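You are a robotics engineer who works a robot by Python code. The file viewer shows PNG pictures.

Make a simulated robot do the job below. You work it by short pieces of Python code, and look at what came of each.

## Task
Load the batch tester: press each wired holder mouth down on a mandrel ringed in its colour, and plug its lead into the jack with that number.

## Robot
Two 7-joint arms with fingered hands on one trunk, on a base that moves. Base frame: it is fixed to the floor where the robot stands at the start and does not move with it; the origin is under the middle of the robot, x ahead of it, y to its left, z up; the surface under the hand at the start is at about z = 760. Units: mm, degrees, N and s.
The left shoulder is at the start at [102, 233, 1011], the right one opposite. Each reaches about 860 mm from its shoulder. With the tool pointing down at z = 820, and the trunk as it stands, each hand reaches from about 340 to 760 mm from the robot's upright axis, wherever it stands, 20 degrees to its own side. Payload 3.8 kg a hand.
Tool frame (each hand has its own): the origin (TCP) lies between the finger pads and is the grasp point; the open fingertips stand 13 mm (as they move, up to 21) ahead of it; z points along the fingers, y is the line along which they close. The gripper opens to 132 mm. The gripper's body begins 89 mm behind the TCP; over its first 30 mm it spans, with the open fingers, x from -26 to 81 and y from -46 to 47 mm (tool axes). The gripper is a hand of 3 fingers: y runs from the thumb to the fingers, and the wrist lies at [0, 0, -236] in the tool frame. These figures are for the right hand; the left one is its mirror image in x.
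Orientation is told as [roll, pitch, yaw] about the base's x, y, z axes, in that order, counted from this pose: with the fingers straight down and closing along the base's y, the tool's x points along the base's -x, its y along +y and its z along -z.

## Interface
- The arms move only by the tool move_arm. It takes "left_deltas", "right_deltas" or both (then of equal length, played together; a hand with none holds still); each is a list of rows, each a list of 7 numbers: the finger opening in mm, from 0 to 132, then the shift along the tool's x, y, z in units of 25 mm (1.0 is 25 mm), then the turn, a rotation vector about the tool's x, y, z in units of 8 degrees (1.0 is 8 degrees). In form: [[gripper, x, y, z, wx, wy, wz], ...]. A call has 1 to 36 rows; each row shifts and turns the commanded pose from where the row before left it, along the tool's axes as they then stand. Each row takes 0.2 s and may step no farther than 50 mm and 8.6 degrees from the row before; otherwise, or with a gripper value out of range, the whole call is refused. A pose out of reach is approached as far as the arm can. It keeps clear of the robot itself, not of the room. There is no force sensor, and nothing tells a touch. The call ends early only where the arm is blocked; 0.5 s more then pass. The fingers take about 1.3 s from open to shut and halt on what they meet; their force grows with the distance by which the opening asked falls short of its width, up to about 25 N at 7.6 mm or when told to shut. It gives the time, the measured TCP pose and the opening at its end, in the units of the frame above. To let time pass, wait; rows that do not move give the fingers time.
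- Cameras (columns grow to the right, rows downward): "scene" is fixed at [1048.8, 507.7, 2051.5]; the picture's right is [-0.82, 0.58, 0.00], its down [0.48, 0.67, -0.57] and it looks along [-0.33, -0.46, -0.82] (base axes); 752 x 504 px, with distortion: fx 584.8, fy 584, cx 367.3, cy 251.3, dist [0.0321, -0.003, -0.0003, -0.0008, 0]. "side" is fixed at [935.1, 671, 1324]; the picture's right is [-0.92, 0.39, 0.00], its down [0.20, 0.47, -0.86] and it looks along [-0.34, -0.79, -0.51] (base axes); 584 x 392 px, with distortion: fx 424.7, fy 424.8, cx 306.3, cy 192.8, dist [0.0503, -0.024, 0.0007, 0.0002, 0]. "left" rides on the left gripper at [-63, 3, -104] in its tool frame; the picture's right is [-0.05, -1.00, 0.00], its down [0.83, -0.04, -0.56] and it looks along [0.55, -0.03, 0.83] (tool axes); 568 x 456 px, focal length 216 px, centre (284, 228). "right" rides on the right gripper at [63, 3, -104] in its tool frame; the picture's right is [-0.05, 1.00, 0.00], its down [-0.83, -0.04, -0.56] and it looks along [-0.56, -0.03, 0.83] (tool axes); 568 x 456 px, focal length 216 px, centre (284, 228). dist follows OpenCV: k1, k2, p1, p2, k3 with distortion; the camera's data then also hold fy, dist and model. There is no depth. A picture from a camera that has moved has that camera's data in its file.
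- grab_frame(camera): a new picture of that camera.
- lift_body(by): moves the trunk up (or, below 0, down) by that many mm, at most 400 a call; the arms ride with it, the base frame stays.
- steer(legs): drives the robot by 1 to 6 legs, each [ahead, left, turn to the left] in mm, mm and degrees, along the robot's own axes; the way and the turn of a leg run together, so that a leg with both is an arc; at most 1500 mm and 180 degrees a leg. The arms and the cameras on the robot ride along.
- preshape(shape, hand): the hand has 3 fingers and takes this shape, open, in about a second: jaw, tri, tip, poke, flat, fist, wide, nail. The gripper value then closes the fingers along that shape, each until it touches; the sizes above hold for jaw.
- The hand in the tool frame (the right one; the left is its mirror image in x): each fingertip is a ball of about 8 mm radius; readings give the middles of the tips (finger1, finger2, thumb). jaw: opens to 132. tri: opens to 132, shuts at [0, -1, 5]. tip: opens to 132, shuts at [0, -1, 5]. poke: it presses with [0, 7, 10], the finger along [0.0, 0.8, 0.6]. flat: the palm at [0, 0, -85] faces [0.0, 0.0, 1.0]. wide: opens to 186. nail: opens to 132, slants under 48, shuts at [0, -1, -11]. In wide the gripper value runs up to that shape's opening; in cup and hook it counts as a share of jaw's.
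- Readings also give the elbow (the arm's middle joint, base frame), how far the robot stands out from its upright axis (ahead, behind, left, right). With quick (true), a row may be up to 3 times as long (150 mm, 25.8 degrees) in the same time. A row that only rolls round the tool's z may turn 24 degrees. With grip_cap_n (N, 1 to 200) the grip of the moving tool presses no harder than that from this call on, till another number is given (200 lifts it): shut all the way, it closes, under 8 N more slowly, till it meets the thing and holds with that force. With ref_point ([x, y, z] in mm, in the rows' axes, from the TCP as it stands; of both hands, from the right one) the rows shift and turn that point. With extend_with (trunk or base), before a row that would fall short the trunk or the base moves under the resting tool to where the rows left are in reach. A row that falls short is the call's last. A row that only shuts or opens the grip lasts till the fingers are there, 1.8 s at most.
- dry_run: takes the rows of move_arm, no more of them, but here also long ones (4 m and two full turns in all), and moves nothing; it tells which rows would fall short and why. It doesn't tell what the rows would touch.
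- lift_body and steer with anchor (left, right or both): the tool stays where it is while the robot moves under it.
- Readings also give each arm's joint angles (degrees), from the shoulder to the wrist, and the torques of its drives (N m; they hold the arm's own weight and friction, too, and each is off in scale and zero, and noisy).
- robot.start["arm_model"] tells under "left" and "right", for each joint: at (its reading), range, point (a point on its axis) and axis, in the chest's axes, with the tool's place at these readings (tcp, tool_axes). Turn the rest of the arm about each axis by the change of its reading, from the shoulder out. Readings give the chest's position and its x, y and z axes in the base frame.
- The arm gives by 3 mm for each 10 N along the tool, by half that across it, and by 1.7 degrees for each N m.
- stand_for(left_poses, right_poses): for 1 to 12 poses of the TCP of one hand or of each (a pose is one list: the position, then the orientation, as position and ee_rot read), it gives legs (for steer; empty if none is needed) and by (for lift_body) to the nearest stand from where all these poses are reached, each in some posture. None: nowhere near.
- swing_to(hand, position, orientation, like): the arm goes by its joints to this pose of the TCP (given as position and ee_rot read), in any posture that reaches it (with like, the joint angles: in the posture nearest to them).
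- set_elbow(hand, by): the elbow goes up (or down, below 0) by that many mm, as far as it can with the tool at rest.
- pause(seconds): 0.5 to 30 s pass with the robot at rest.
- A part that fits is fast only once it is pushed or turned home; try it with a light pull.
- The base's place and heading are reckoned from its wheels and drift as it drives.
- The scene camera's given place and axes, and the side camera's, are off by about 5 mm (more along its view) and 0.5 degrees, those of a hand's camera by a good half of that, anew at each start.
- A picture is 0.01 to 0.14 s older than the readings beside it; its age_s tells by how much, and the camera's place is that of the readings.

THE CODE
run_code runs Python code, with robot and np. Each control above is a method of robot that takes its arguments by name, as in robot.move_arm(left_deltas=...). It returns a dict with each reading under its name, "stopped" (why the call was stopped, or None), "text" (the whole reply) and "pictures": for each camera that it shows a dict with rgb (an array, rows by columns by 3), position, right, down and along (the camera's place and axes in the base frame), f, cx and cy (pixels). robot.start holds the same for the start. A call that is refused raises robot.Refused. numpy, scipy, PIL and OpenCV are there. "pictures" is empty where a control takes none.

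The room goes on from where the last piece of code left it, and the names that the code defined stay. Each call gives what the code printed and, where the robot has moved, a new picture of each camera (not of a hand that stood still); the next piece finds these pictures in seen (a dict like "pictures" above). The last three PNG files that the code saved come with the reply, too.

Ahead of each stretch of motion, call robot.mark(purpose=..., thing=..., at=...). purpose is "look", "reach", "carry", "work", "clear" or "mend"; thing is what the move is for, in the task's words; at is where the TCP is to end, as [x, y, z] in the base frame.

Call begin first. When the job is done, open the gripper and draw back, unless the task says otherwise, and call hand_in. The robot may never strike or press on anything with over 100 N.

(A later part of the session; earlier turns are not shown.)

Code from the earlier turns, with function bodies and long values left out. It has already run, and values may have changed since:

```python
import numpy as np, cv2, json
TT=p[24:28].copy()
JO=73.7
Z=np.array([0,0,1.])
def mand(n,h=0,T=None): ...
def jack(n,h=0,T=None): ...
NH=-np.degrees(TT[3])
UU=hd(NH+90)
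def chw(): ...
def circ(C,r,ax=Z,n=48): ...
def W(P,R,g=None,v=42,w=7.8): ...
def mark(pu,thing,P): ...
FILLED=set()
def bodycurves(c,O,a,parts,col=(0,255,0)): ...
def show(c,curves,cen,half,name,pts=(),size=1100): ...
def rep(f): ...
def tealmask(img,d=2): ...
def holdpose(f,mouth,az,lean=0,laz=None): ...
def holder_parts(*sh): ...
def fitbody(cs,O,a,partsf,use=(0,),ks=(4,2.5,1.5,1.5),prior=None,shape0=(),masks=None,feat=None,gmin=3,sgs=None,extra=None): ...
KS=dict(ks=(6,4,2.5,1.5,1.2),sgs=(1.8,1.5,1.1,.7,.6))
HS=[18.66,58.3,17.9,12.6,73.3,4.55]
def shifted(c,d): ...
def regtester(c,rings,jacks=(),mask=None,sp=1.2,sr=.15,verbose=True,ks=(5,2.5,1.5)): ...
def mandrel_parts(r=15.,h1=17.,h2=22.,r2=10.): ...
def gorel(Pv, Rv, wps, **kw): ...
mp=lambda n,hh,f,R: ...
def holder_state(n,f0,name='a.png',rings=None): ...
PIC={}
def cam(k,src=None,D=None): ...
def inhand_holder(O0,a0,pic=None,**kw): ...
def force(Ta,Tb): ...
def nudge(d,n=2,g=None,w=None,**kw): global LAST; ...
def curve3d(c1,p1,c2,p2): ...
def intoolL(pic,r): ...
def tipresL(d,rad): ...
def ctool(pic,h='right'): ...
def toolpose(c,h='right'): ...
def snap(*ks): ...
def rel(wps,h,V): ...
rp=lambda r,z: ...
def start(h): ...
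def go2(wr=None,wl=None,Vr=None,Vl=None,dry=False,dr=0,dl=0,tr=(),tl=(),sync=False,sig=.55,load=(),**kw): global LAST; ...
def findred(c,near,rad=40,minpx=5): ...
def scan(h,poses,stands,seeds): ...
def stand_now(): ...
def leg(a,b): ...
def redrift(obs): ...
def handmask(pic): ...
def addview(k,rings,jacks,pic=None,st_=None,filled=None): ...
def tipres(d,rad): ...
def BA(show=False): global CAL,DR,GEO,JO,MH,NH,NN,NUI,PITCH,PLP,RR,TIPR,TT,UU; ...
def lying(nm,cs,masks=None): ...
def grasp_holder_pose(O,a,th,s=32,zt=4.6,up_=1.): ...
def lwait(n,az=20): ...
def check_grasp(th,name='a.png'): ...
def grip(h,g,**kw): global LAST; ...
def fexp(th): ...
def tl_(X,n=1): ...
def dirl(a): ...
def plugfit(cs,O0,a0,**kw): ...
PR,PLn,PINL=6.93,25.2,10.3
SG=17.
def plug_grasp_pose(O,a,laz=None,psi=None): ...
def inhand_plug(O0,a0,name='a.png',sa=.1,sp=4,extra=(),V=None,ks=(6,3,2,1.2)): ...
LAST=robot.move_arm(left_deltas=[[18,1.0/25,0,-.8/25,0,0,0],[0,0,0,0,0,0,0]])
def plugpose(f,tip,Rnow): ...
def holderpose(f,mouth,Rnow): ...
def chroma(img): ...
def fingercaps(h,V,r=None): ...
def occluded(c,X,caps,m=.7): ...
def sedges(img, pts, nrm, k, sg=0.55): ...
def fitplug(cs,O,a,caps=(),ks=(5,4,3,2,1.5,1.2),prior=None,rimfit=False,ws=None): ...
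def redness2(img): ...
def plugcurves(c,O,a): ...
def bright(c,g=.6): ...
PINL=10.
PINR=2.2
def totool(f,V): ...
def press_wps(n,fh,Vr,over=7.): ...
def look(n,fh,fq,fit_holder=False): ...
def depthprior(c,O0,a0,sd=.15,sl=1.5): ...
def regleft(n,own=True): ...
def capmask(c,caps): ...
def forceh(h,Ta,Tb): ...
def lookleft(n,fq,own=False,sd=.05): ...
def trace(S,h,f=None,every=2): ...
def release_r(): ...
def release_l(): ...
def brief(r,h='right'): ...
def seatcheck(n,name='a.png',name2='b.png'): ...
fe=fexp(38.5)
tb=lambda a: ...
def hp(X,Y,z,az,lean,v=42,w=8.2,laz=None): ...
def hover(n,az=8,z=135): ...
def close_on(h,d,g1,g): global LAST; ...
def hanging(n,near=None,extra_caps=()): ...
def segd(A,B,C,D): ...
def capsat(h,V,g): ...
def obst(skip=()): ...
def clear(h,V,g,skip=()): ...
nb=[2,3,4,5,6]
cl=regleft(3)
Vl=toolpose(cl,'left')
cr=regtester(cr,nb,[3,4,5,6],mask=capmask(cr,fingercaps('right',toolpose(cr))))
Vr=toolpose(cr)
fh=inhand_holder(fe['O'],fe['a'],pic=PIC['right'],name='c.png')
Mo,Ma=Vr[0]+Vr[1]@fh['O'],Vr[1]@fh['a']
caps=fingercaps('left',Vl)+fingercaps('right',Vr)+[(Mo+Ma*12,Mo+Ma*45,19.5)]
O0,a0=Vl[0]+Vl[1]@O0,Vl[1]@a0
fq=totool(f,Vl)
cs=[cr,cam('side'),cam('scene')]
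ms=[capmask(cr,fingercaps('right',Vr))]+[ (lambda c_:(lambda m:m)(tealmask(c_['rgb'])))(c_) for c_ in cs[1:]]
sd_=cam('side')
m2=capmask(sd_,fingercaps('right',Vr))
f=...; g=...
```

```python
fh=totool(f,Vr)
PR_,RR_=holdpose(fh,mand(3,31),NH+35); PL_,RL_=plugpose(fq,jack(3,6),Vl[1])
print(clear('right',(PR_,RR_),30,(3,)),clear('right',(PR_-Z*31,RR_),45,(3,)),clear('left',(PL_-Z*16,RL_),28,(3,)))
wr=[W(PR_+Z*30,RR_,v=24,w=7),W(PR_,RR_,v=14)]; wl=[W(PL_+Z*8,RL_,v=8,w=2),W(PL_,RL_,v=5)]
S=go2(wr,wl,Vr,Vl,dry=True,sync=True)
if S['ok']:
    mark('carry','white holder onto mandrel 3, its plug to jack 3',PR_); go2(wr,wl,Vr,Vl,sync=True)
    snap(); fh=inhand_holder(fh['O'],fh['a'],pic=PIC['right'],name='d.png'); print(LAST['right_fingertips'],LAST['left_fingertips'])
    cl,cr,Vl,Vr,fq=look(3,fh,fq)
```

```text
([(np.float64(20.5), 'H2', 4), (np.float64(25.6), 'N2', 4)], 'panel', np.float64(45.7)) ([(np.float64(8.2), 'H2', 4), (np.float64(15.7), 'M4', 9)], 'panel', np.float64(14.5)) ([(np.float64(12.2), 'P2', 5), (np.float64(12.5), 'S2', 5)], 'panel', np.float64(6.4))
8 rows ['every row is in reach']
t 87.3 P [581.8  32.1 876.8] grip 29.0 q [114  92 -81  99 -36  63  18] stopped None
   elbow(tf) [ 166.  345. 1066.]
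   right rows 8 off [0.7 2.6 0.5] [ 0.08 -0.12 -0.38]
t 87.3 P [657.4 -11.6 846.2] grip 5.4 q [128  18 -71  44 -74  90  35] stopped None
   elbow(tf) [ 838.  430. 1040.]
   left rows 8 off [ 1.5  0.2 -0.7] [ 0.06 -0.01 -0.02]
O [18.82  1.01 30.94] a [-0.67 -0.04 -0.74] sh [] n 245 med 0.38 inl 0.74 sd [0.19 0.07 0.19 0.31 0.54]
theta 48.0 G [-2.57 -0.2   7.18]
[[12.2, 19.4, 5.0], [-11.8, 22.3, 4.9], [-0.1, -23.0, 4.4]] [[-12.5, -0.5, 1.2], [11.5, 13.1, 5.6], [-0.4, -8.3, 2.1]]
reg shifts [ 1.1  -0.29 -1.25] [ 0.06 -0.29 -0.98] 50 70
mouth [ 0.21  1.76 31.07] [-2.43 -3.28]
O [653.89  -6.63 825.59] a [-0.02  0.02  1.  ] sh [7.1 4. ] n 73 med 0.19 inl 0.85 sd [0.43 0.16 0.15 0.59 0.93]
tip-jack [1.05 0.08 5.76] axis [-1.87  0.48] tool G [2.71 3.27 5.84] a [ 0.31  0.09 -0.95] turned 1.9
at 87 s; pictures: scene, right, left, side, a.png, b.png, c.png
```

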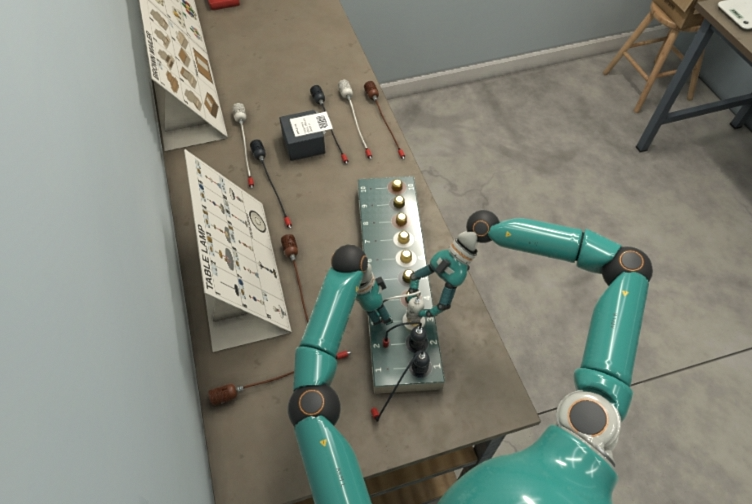

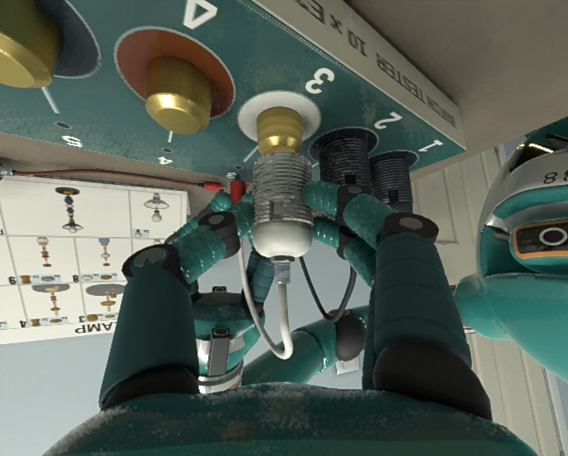

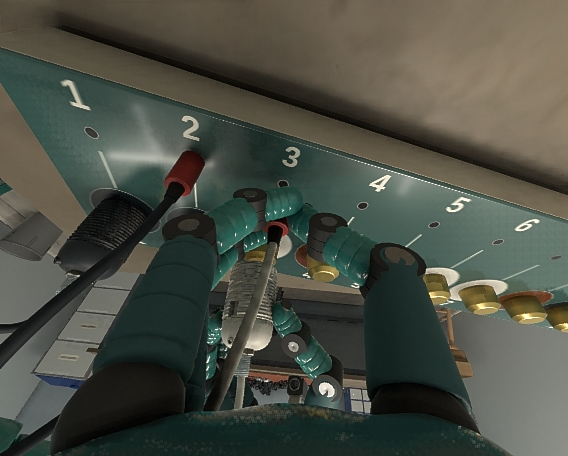

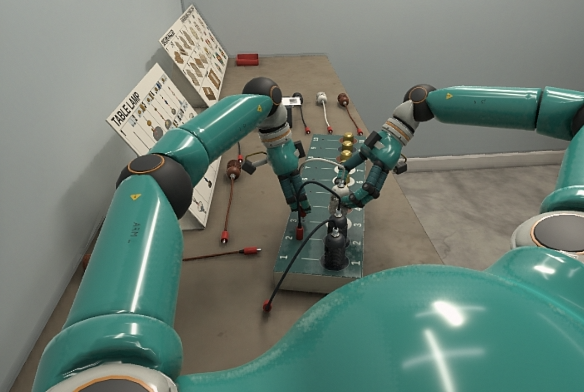

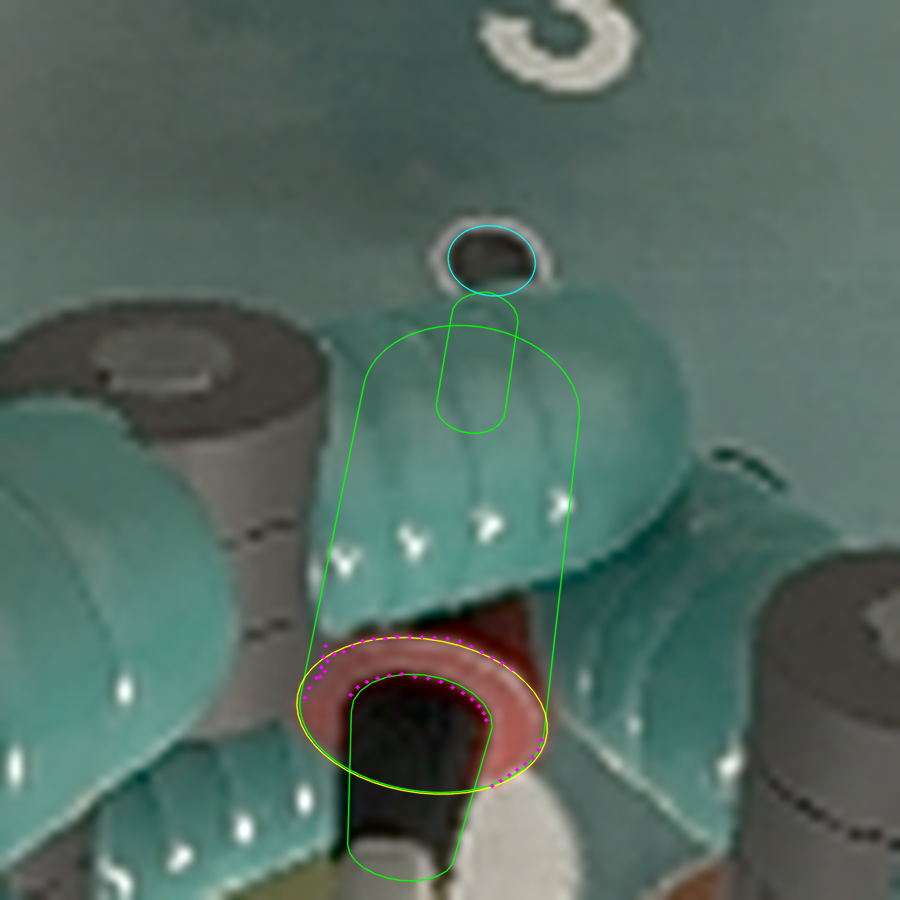

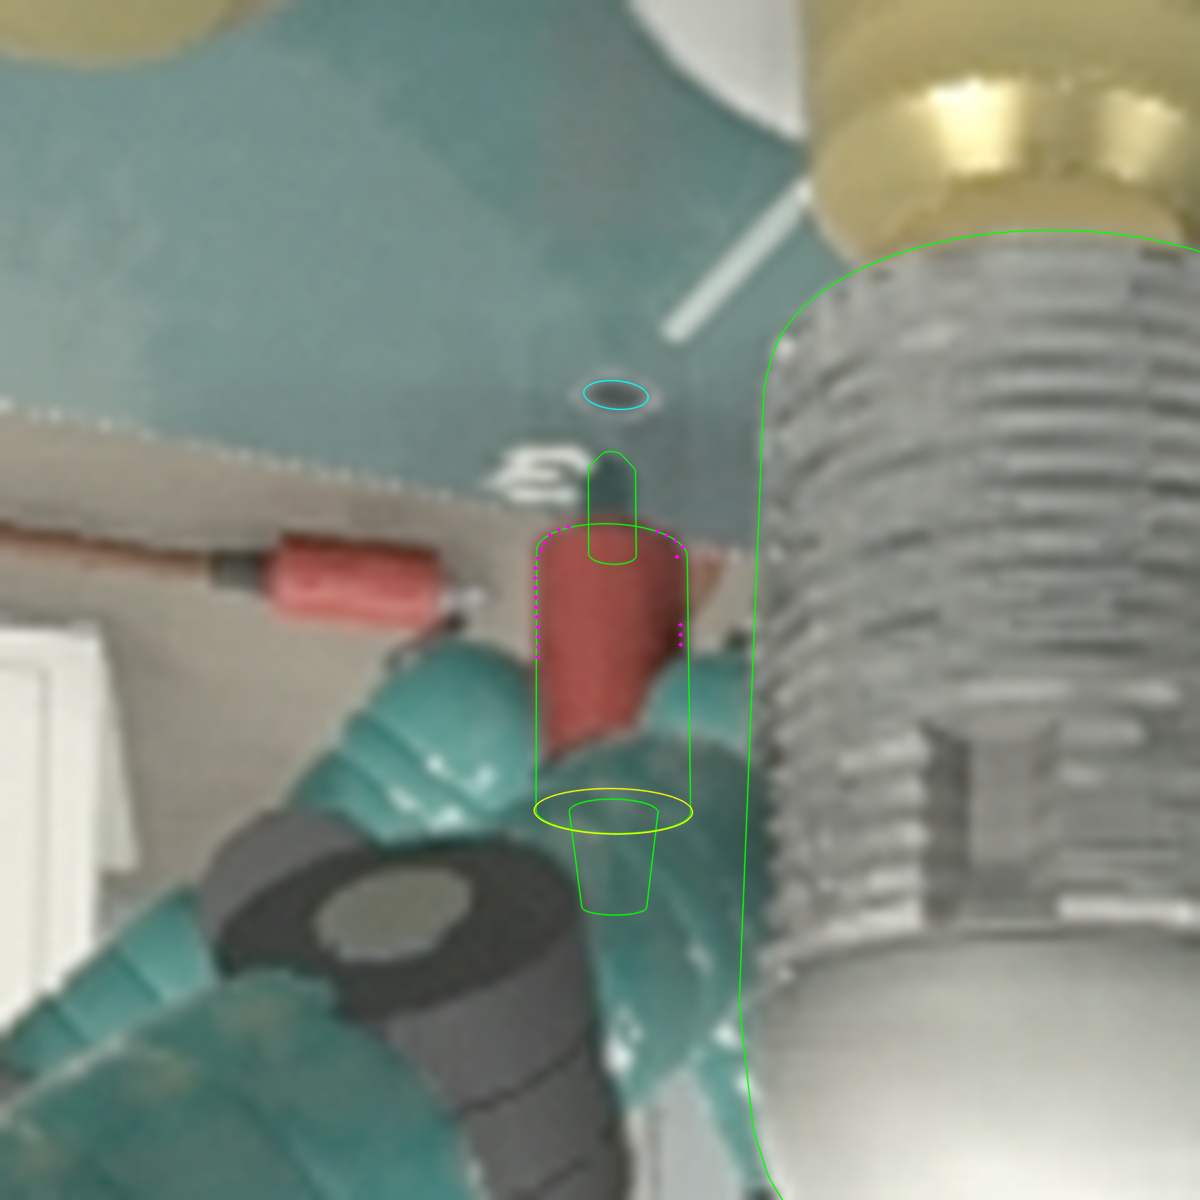

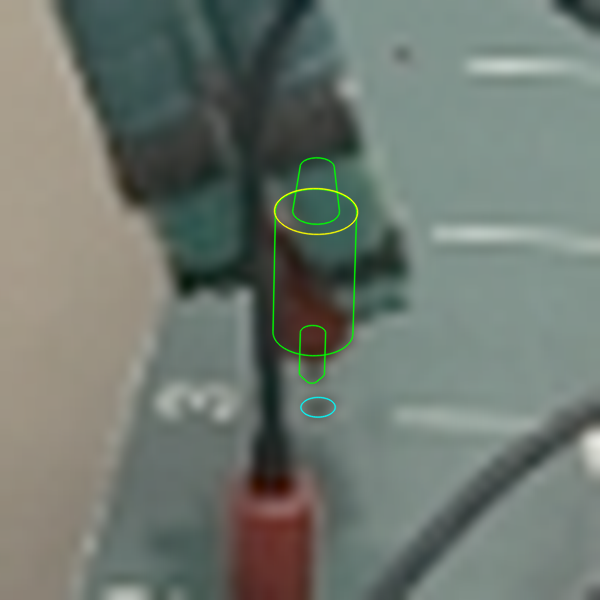

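```python
T0=LAST['right_drive torques'] if 'right_drive torques' in LAST else None
print([k for k in LAST if 'torq' in k])
TQ=[k for k in LAST if 'torq' in k and k.startswith('right')][0][6:]
T0=LAST['right_'+TQ]
wr=press_wps(3,fh,Vr,over=10); PL_,RL_=plugpose(fq,jack(3,3.5),Vl[1]); wl=[W(PL_,RL_,v=2,w=1)]
mark('work','press the white holder down on mandrel 3',wr[-1]['P']); S=go2(wr,wl,Vr,Vl,load=('right',))
print('force',force(T0,LAST['right_'+TQ]),LAST['right_fingertips'],LAST['left_fingertips'])
cl,Vl,fq=lookleft(3,fq)
cr=cam('right'); cr=regtester(cr,[3,4,5,6],[4,5,6],mask=capmask(cr,fingercaps('right',toolpose(cr)))); Vr=toolpose(cr)
g=fitbody([cr],mand(3),Z,holder_parts,use=(0,1),masks=[capmask(cr,fingercaps('right',Vr))],ks=(3,2,1.5,1.2),prior=lambda O,a:list((O-mand(3))[:2]/.3)+list(a[:2]/.02)); print('holder mouth above panel',g['O']-mand(3),np.degrees(dirl(g['a'])[:2]),g['n'],round(g['med'],2))
show(bright(cr,.8),bodycurves(cr,mand(3),Z,holder_parts()),mand(3,25),80,'b.png',size=960)
```

```text
['left_joint torques', 'right_joint torques']
t 89.5 P [581.7  30.2 846. ] grip 30.4 q [112  90 -82 100 -41  60  18] stopped None
   elbow(tf) [ 172.  347. 1062.]
   right rows 10 off [-1.4 -1.5  9.7] [-0.1  -0.51  0.19]
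t 89.5 P [656.7 -10.2 844.3] grip 5.4 q [127  18 -71  43 -73  91  34] stopped None
   elbow(tf) [ 838.  433. 1037.]
   left rows 10 off [-0.6  1.7  0.5] [ 0.02 -0.11  0.  ]
force [  1.13  -1.31 -16.75] [[11.5, 20.0, 3.9], [-12.1, 22.1, 3.9], [0.4, -22.4, 3.4]] [[-12.5, -0.5, 1.2], [11.5, 13.1, 5.6], [-0.4, -8.3, 2.1]]
reg: shift [ 0.46 -0.21 -0.16] rot [ 0.01 -0.09  0.13] n 29 [4, 5, 6] med 0.11 jack res [-0.12 -0.06  0.14 -0.32 -0.13 -0.03]
O [652.5   -2.86 824.2 ] a [ 0.03 -0.07  1.  ] sh [7.1 4. ] n 47 med 0.2 inl 0.87 sd [0.45 0.98 0.27 1.68 1.77]
tip-jack [-2.96  3.13  4.39] axis [ 3.24 -2.46] G [3.03 4.02 5.64] [ 0.27  0.03 -0.96]
reg: shift [-0.5   0.46  0.21] rot [ 0.03 -0.04 -0.08] n 44 [4, 5] med 0.095 jack res [ 0.09 -0.07 -0.01 -0.12]
holder mouth above panel [-0.18 -0.05  0.57] [-1.71 -1.15] 181 0.34
at 90 s; pictures: scene, right, side, a.png, c.png, b.png
```

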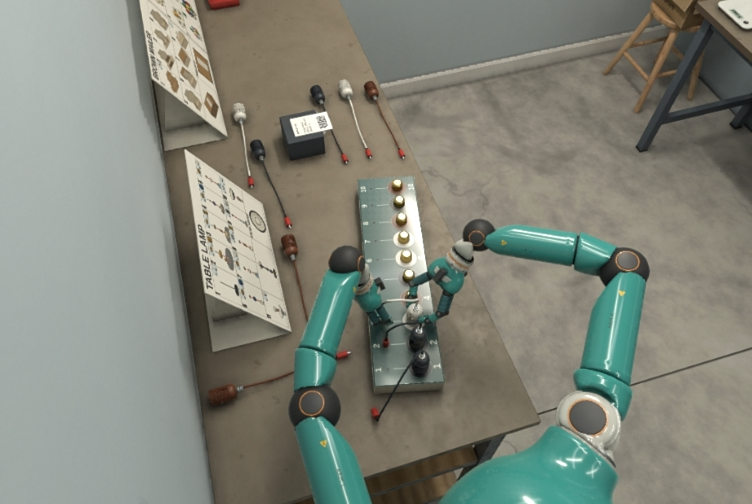

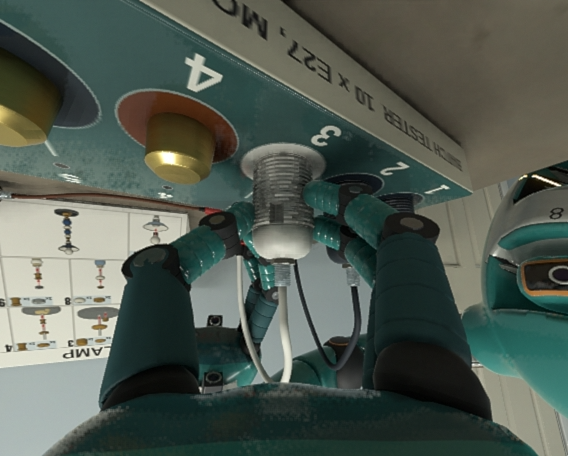

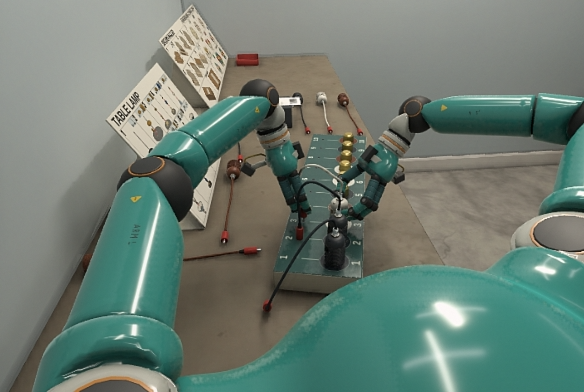

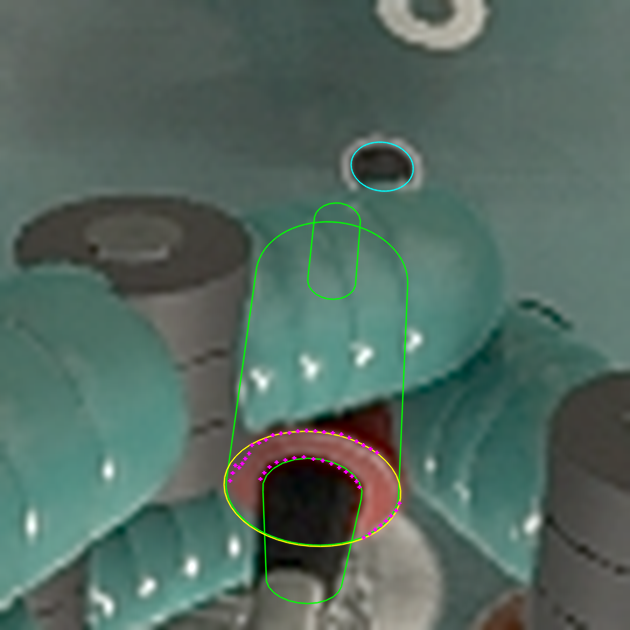

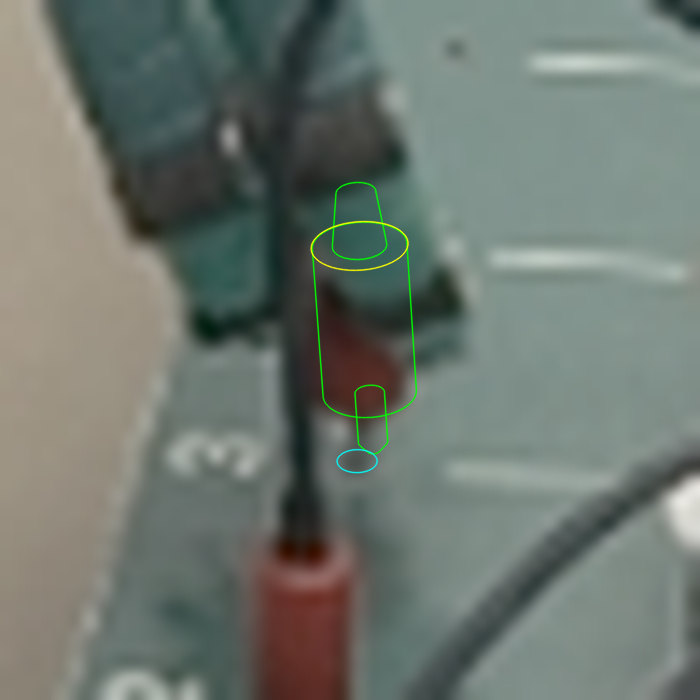

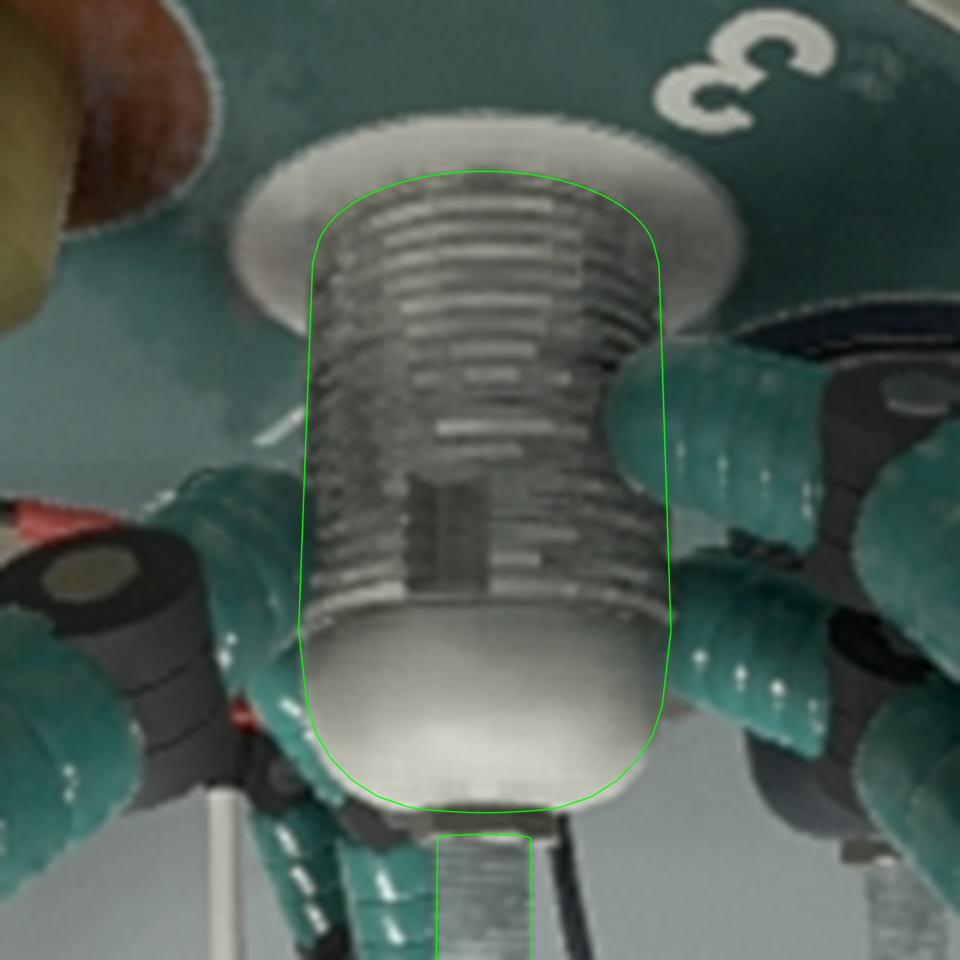

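```python
FILLED.add(3)
a_=RL_.T@Z; fq0=dict(a=a_,O=RL_.T@(jack(3,3.5)-PL_)+PINL*a_); print(fq0['O']+SG*a_,a_)
O0,a0=Vl[0]+Vl[1]@fq0['O'],Vl[1]@fq0['a']
print('tip-jack (old pose)',tl_(O0-PINL*a0,3)-np.array([JO,0,0]),np.degrees(dirl(a0)[:2]))
f=fitplug([cl],O0,a0,fingercaps('left',Vl),ks=(2,1.5,1.2),prior=lambda O,a:list((O+SG*a-O0-SG*a0)/.5)+list((a-a0)/.015)); rep(f)
print('tip-jack (refit)',tl_(f['O']-PINL*f['a'],3)-np.array([JO,0,0]),np.degrees(dirl(f['a'])[:2]))
for c_,nm,hh in ((cl,'a.png',40),(cam('side'),'b.png',20)): show(bright(c_),plugcurves(c_,O0,a0)+[(circ(jack(3),3),(0,255,255))],O0+Z*5,hh,nm,size=880)
```

```text
[2.71 3.27 5.84] [ 0.31  0.09 -0.95]
tip-jack (old pose) [-1.03  1.32  3.97] [-0.02  0.  ]
O [652.84  -4.43 823.68] a [ 0.   -0.01  1.  ] sh [7.1 4. ] n 48 med 0.25 inl 0.88 sd [0.47 0.37 0.32 0.69 0.73]
tip-jack (refit) [-1.35  1.56  3.85] [ 0.27 -0.21]
at 90 s; pictures: a.png, b.png
```

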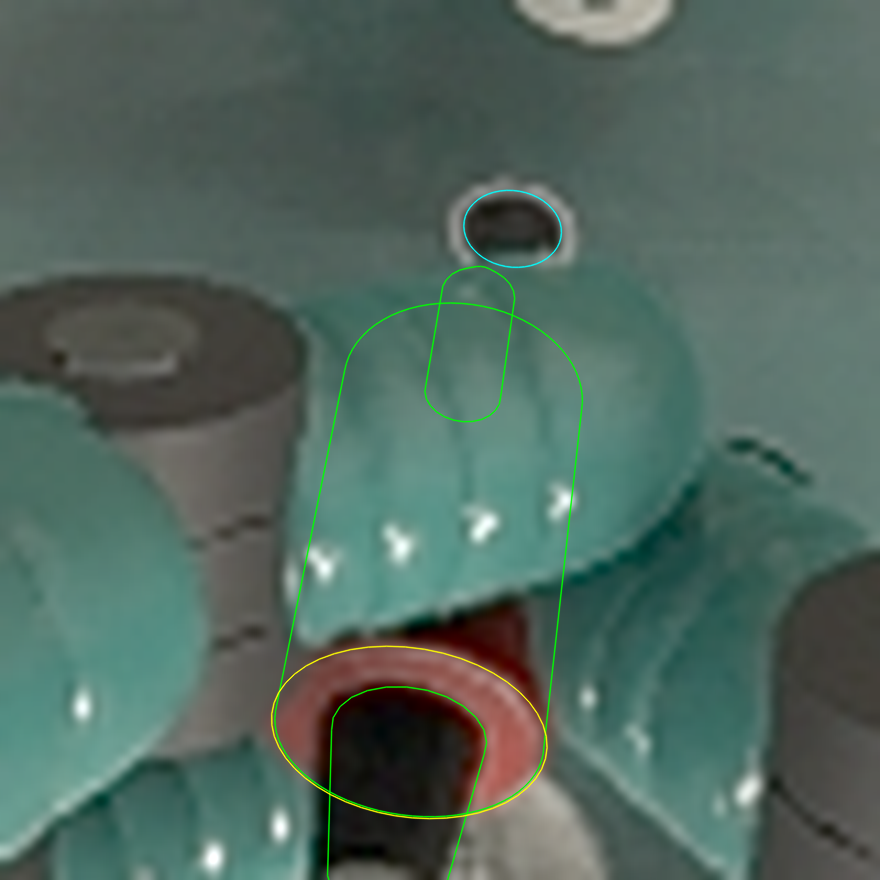

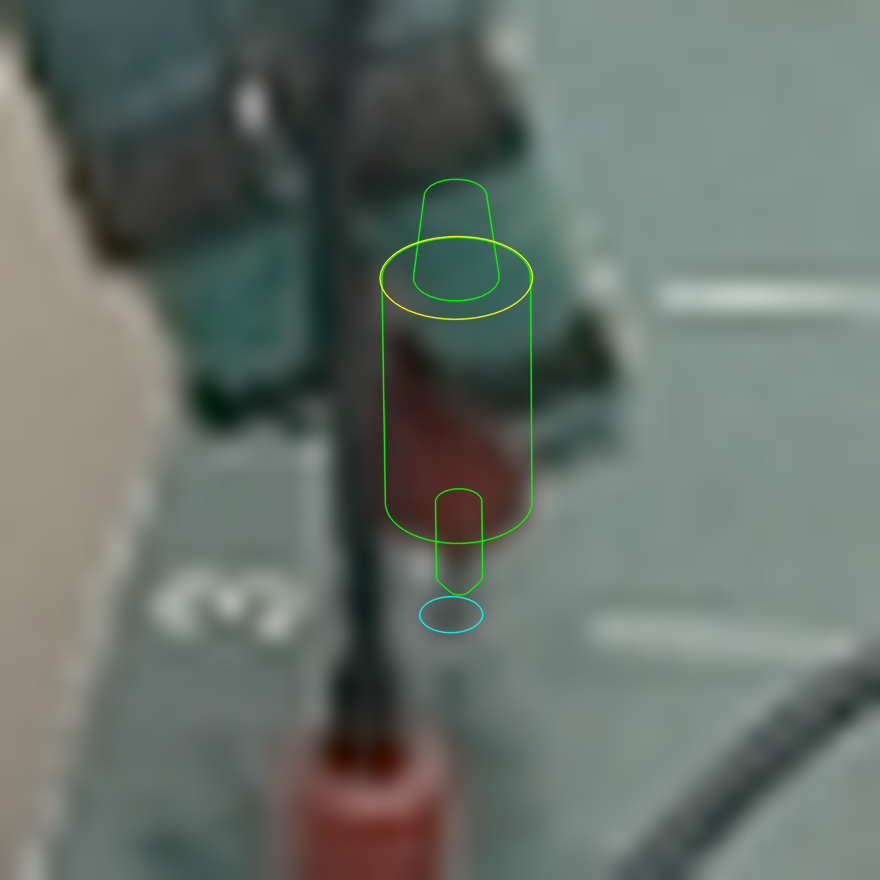

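```python
fq=totool(dict(O=(O0+f['O'])/2,a=(a0+f['a'])/np.linalg.norm(a0+f['a'])),Vl)
def insert_wps(n,fq,Vl,deep=16.5):
    P1,R1=plugpose(fq,jack(n,1.5),Vl[1]); return [W(P1,R1,v=2,w=1),W(P1-Z*5,R1,v=3),W(P1-Z*(1.5+deep),R1,v=4)]
wl=insert_wps(3,fq,Vl); T0=LAST['left_joint torques']
mark('work','plug the white lead into jack 3',wl[-1]['P']); S=go2(None,wl,None,Vl,load=('left',))
print('force',forceh('left',T0,LAST['left_joint torques']),LAST['left_fingertips'])
def afterins(n,fq):
    snap(); cl=regleft(n,False); Vl=toolpose(cl,'left'); O0,a0=Vl[0]+Vl[1]@fq['O'],Vl[1]@fq['a']; print('rigid tip',tl_(O0-PINL*a0,n)-np.array([JO,0,0]),np.degrees(dirl(a0)[:2]))
    f=fitplug([cl],jack(n),Z,fingercaps('left',Vl),ks=(3,2,1.5,1.2),prior=lambda O,a:list((O-jack(n))[:2]/.4)+list(a[:2]/.02)); print('front above panel if in jack',f['O']-jack(n),f['n'],round(f['med'],2))
    for c_,nm,hh in ((cl,'a.png',40),(cam('side'),'b.png',20)): show(bright(c_),plugcurves(c_,jack(n),Z),jack(n,12),hh,nm,size=720)
afterins(3,fq)
```

```text
t 91.2 P [655.9 -12.5 832.7] grip 6.0 q [126  17 -71  42 -74  89  33] stopped None
   elbow(tf) [ 837.  430. 1028.]
   left rows 8 off [-1.1 -0.6  8.8] [-0.16  0.67  0.06]
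force [  2.6    0.79 -13.29] [[-12.0, -2.0, 0.2], [11.5, 13.1, 5.6], [0.0, -7.0, 0.6]]
reg: shift [ 1.4   0.33 -1.53] rot [-0.06 -0.07 -0.06] n 23 [4, 5, 6] med 0.085 jack res [-0.04 -0.13 -0.05 -0.04 -0.02 -0.1 ]
rigid tip [-0.22 -1.53 -8.71] [0.35 0.26]
front above panel if in jack [0.44 0.45 3.87] 39 0.18
at 91 s; pictures: scene, left, side, a.png, b.png
```

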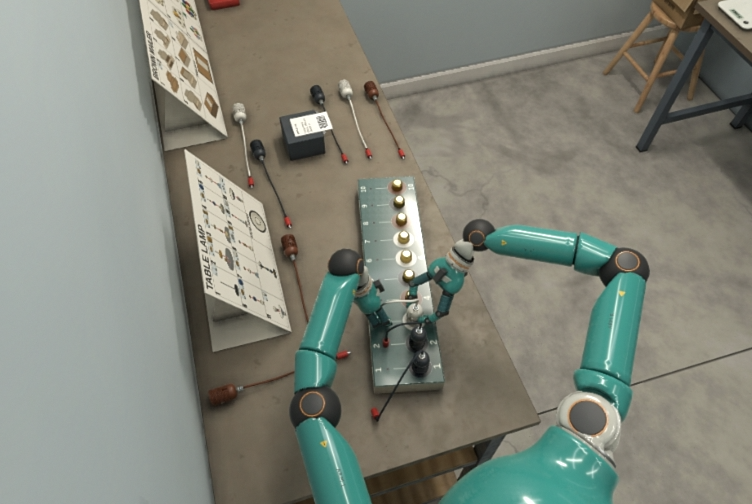

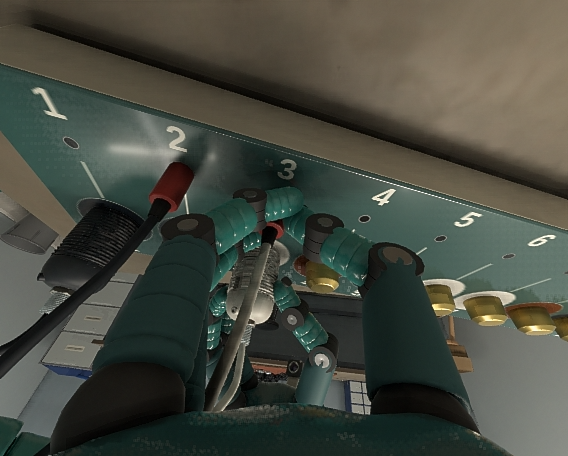

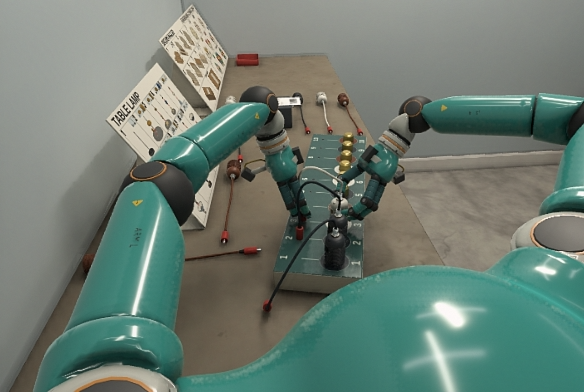

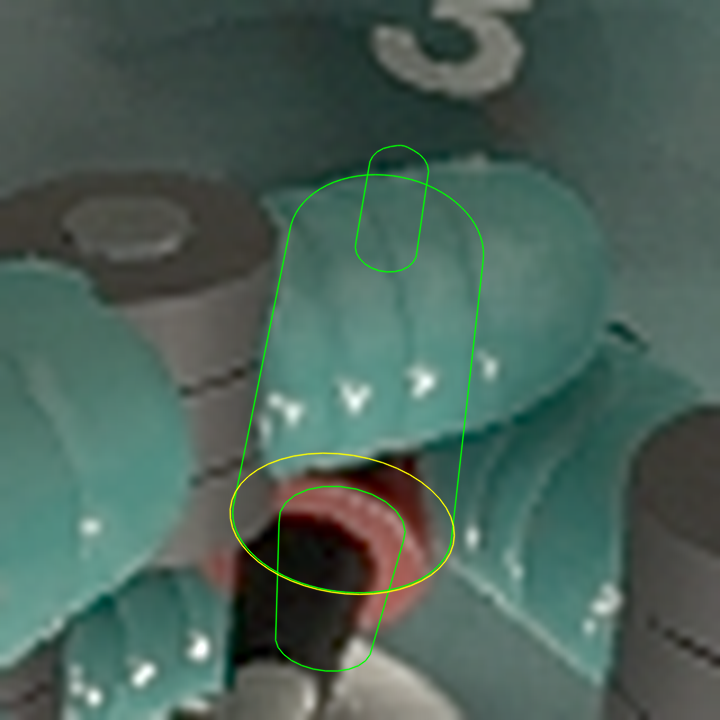

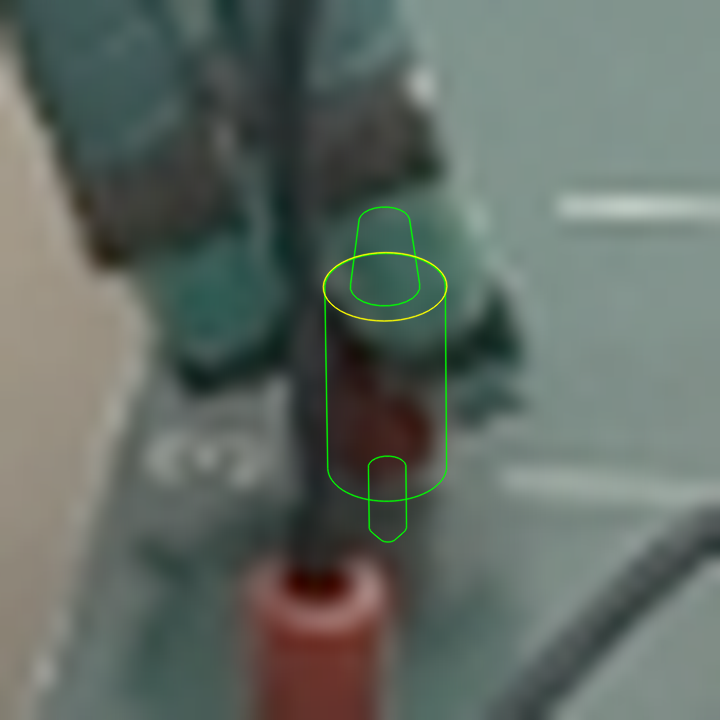

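```python
cl=regleft(3,False); Vl=toolpose(cl,'left'); sd_=cam('side')
caps=fingercaps('left',Vl)
f=fitplug([cl],jack(3,3.9),Z,caps,ks=(3,2,1.5,1.2),prior=lambda O,a:list((O-jack(3,3.9))/3)+list(a[:2]/.1)); rep(f); print(tl_(f['O'],3)-[JO,0,0],tl_(f['O']+f['a']*PLn,3)-[JO,0,0],np.degrees(dirl(f['a'])[:2]))
show(bright(cl,.5),plugcurves(cl,f['O'],f['a']),jack(3,20),40,'a.png',pts=f['E'][0],size=960)
show(bright(sd_,.45),[(circ(jack(3),3),(0,255,255))],jack(3,10),24,'b.png',size=960)
cr=cam('right'); cr=regtester(cr,[3,4,5,6],[4,5,6],mask=capmask(cr,fingercaps('right',toolpose(cr))))
show(bright(cr,.6),plugcurves(cr,jack(3),Z),jack(3,10),40,'c.png',size=960)
```

```text
reg: shift [ 1.4   0.33 -1.53] rot [-0.06 -0.07 -0.06] n 23 [4, 5, 6] med 0.085 jack res [-0.04 -0.13 -0.05 -0.04 -0.02 -0.1 ]
O [656.16  -7.22 815.8 ] a [0.06 0.03 1.  ] sh [7.1 4. ] n 52 med 0.16 inl 0.9 sd [1.4  0.83 0.81 1.11 1.24]
[2.98 0.81 5.97] [ 3.83  2.18 31.12] [1.94 3.11]
reg: shift [-0.5   0.36  0.06] rot [ 0.04 -0.1  -0.04] n 42 [4, 5] med 0.12 jack res [-0.01 -0.11  0.16 -0.06]
at 91 s; pictures: a.png, b.png, c.png
```

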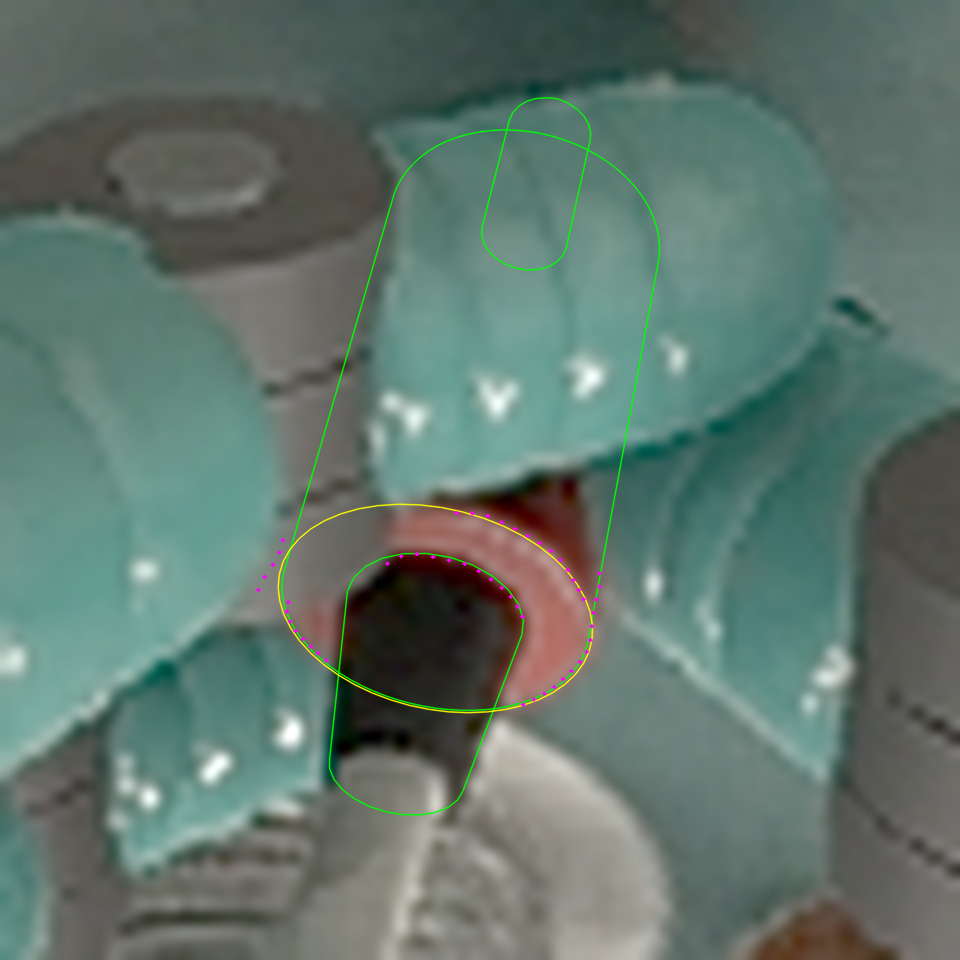

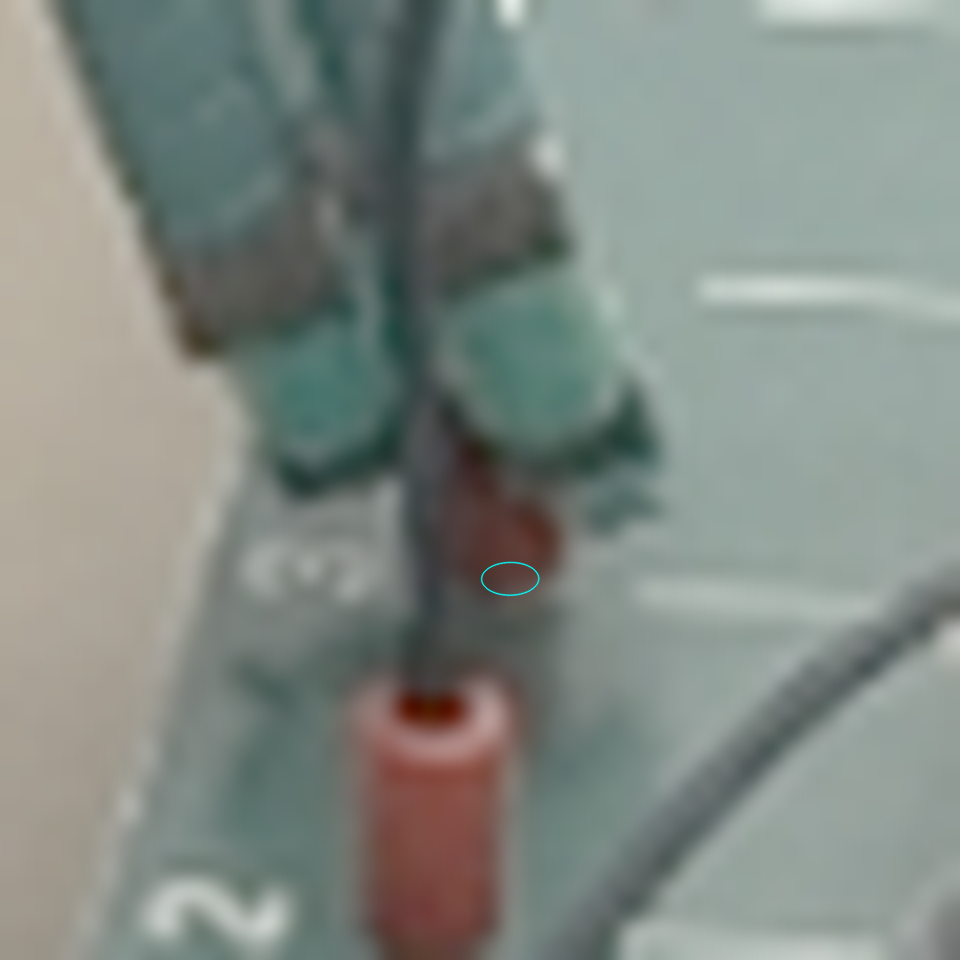

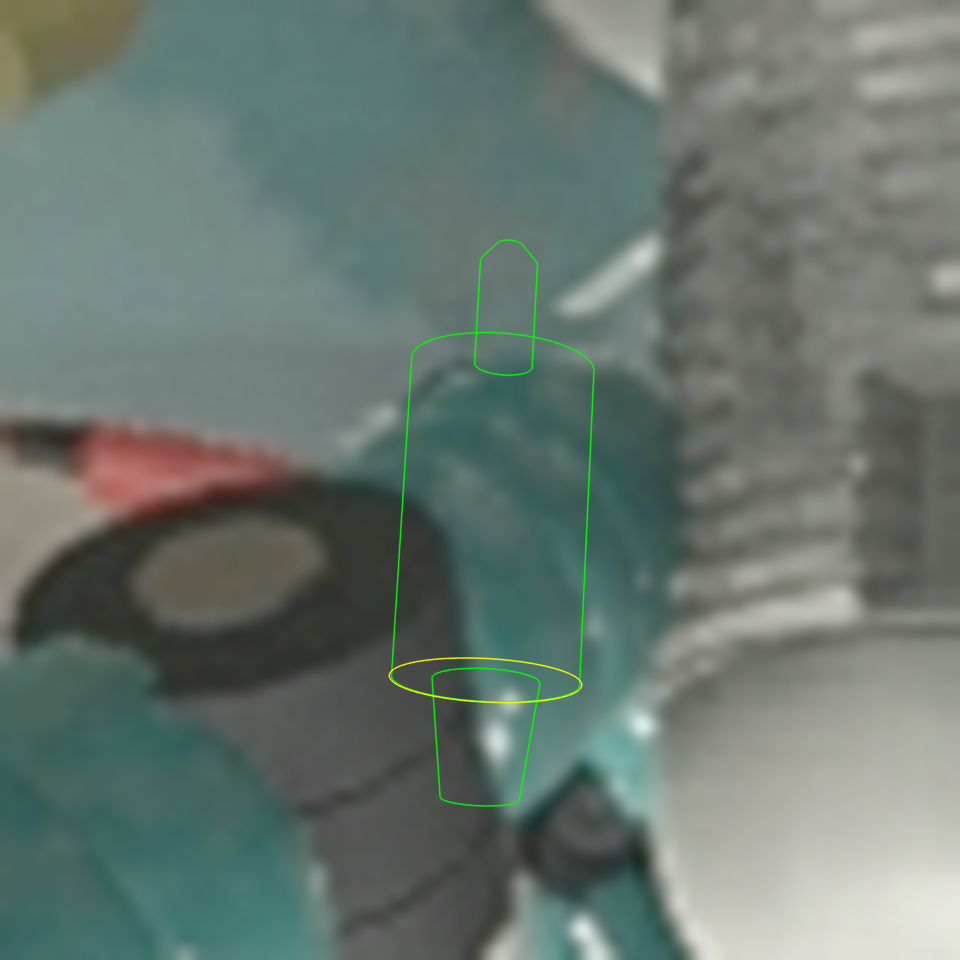

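```python
def injack(n,cs,caps,z0=4.,sj=.35,sa=.1):
    pr=lambda O,a:list((O-a*(O[2]-TT[2])/a[2]-jack(n))[:2]/sj)+list(a[:2]/sa)
    f=fitplug(cs,jack(n,z0),Z,caps,ks=(3,2,1.5,1.2),prior=pr); rep(f); print('  front',tl_(f['O'],n)-[JO,0,0],'rim',tl_(f['O']+f['a']*PLn,n)-[JO,0,0],'axis',np.degrees(dirl(f['a'])[:2])); return f
f=injack(3,[cl],caps)
g=totool(f,Vl); print('tool',g['O']+SG*g['a'],g['a'])
for t in LAST['left_fingertips']:
    d=np.array(t)-g['O']; s=d@g['a']; print('tip s',round(s,1),'dist',np.linalg.norm(d-s*g['a']).round(1))
show(bright(cl,.5),plugcurves(cl,f['O'],f['a']),jack(3,20),40,'a.png',pts=f['E'][0],size=960)
show(bright(sd_,.6),plugcurves(sd_,f['O'],f['a'])+plugcurves(sd_,jack(2),Z),jack(3,0)+UU*15,24,'b.png',size=960)
sc=cam('scene'); show(bright(sc,.6),plugcurves(sc,f['O'],f['a'])+plugcurves(sc,jack(2),Z),jack(3,0)+UU*15,24,'c.png',size=960)
print(PINR,PINL,PR,PLn)
```

```text
O [653.75  -6.19 814.59] a [0.09 0.01 1.  ] sh [7.1 4. ] n 42 med 0.18 inl 0.9 sd [0.37 0.28 0.51 0.63 0.93]
  front [0.38 0.47 4.76] rim [ 2.06  1.91 29.87] axis [3.83 3.28]
tool [1.75 6.08 2.23] [ 0.24  0.12 -0.96]
tip s 14.7 dist 15.9
tip s 16.9 dist 12.5
tip s 16.6 dist 13.3
2.2 10.0 6.93 25.2
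at 91 s; pictures: a.png, b.png, c.png
```

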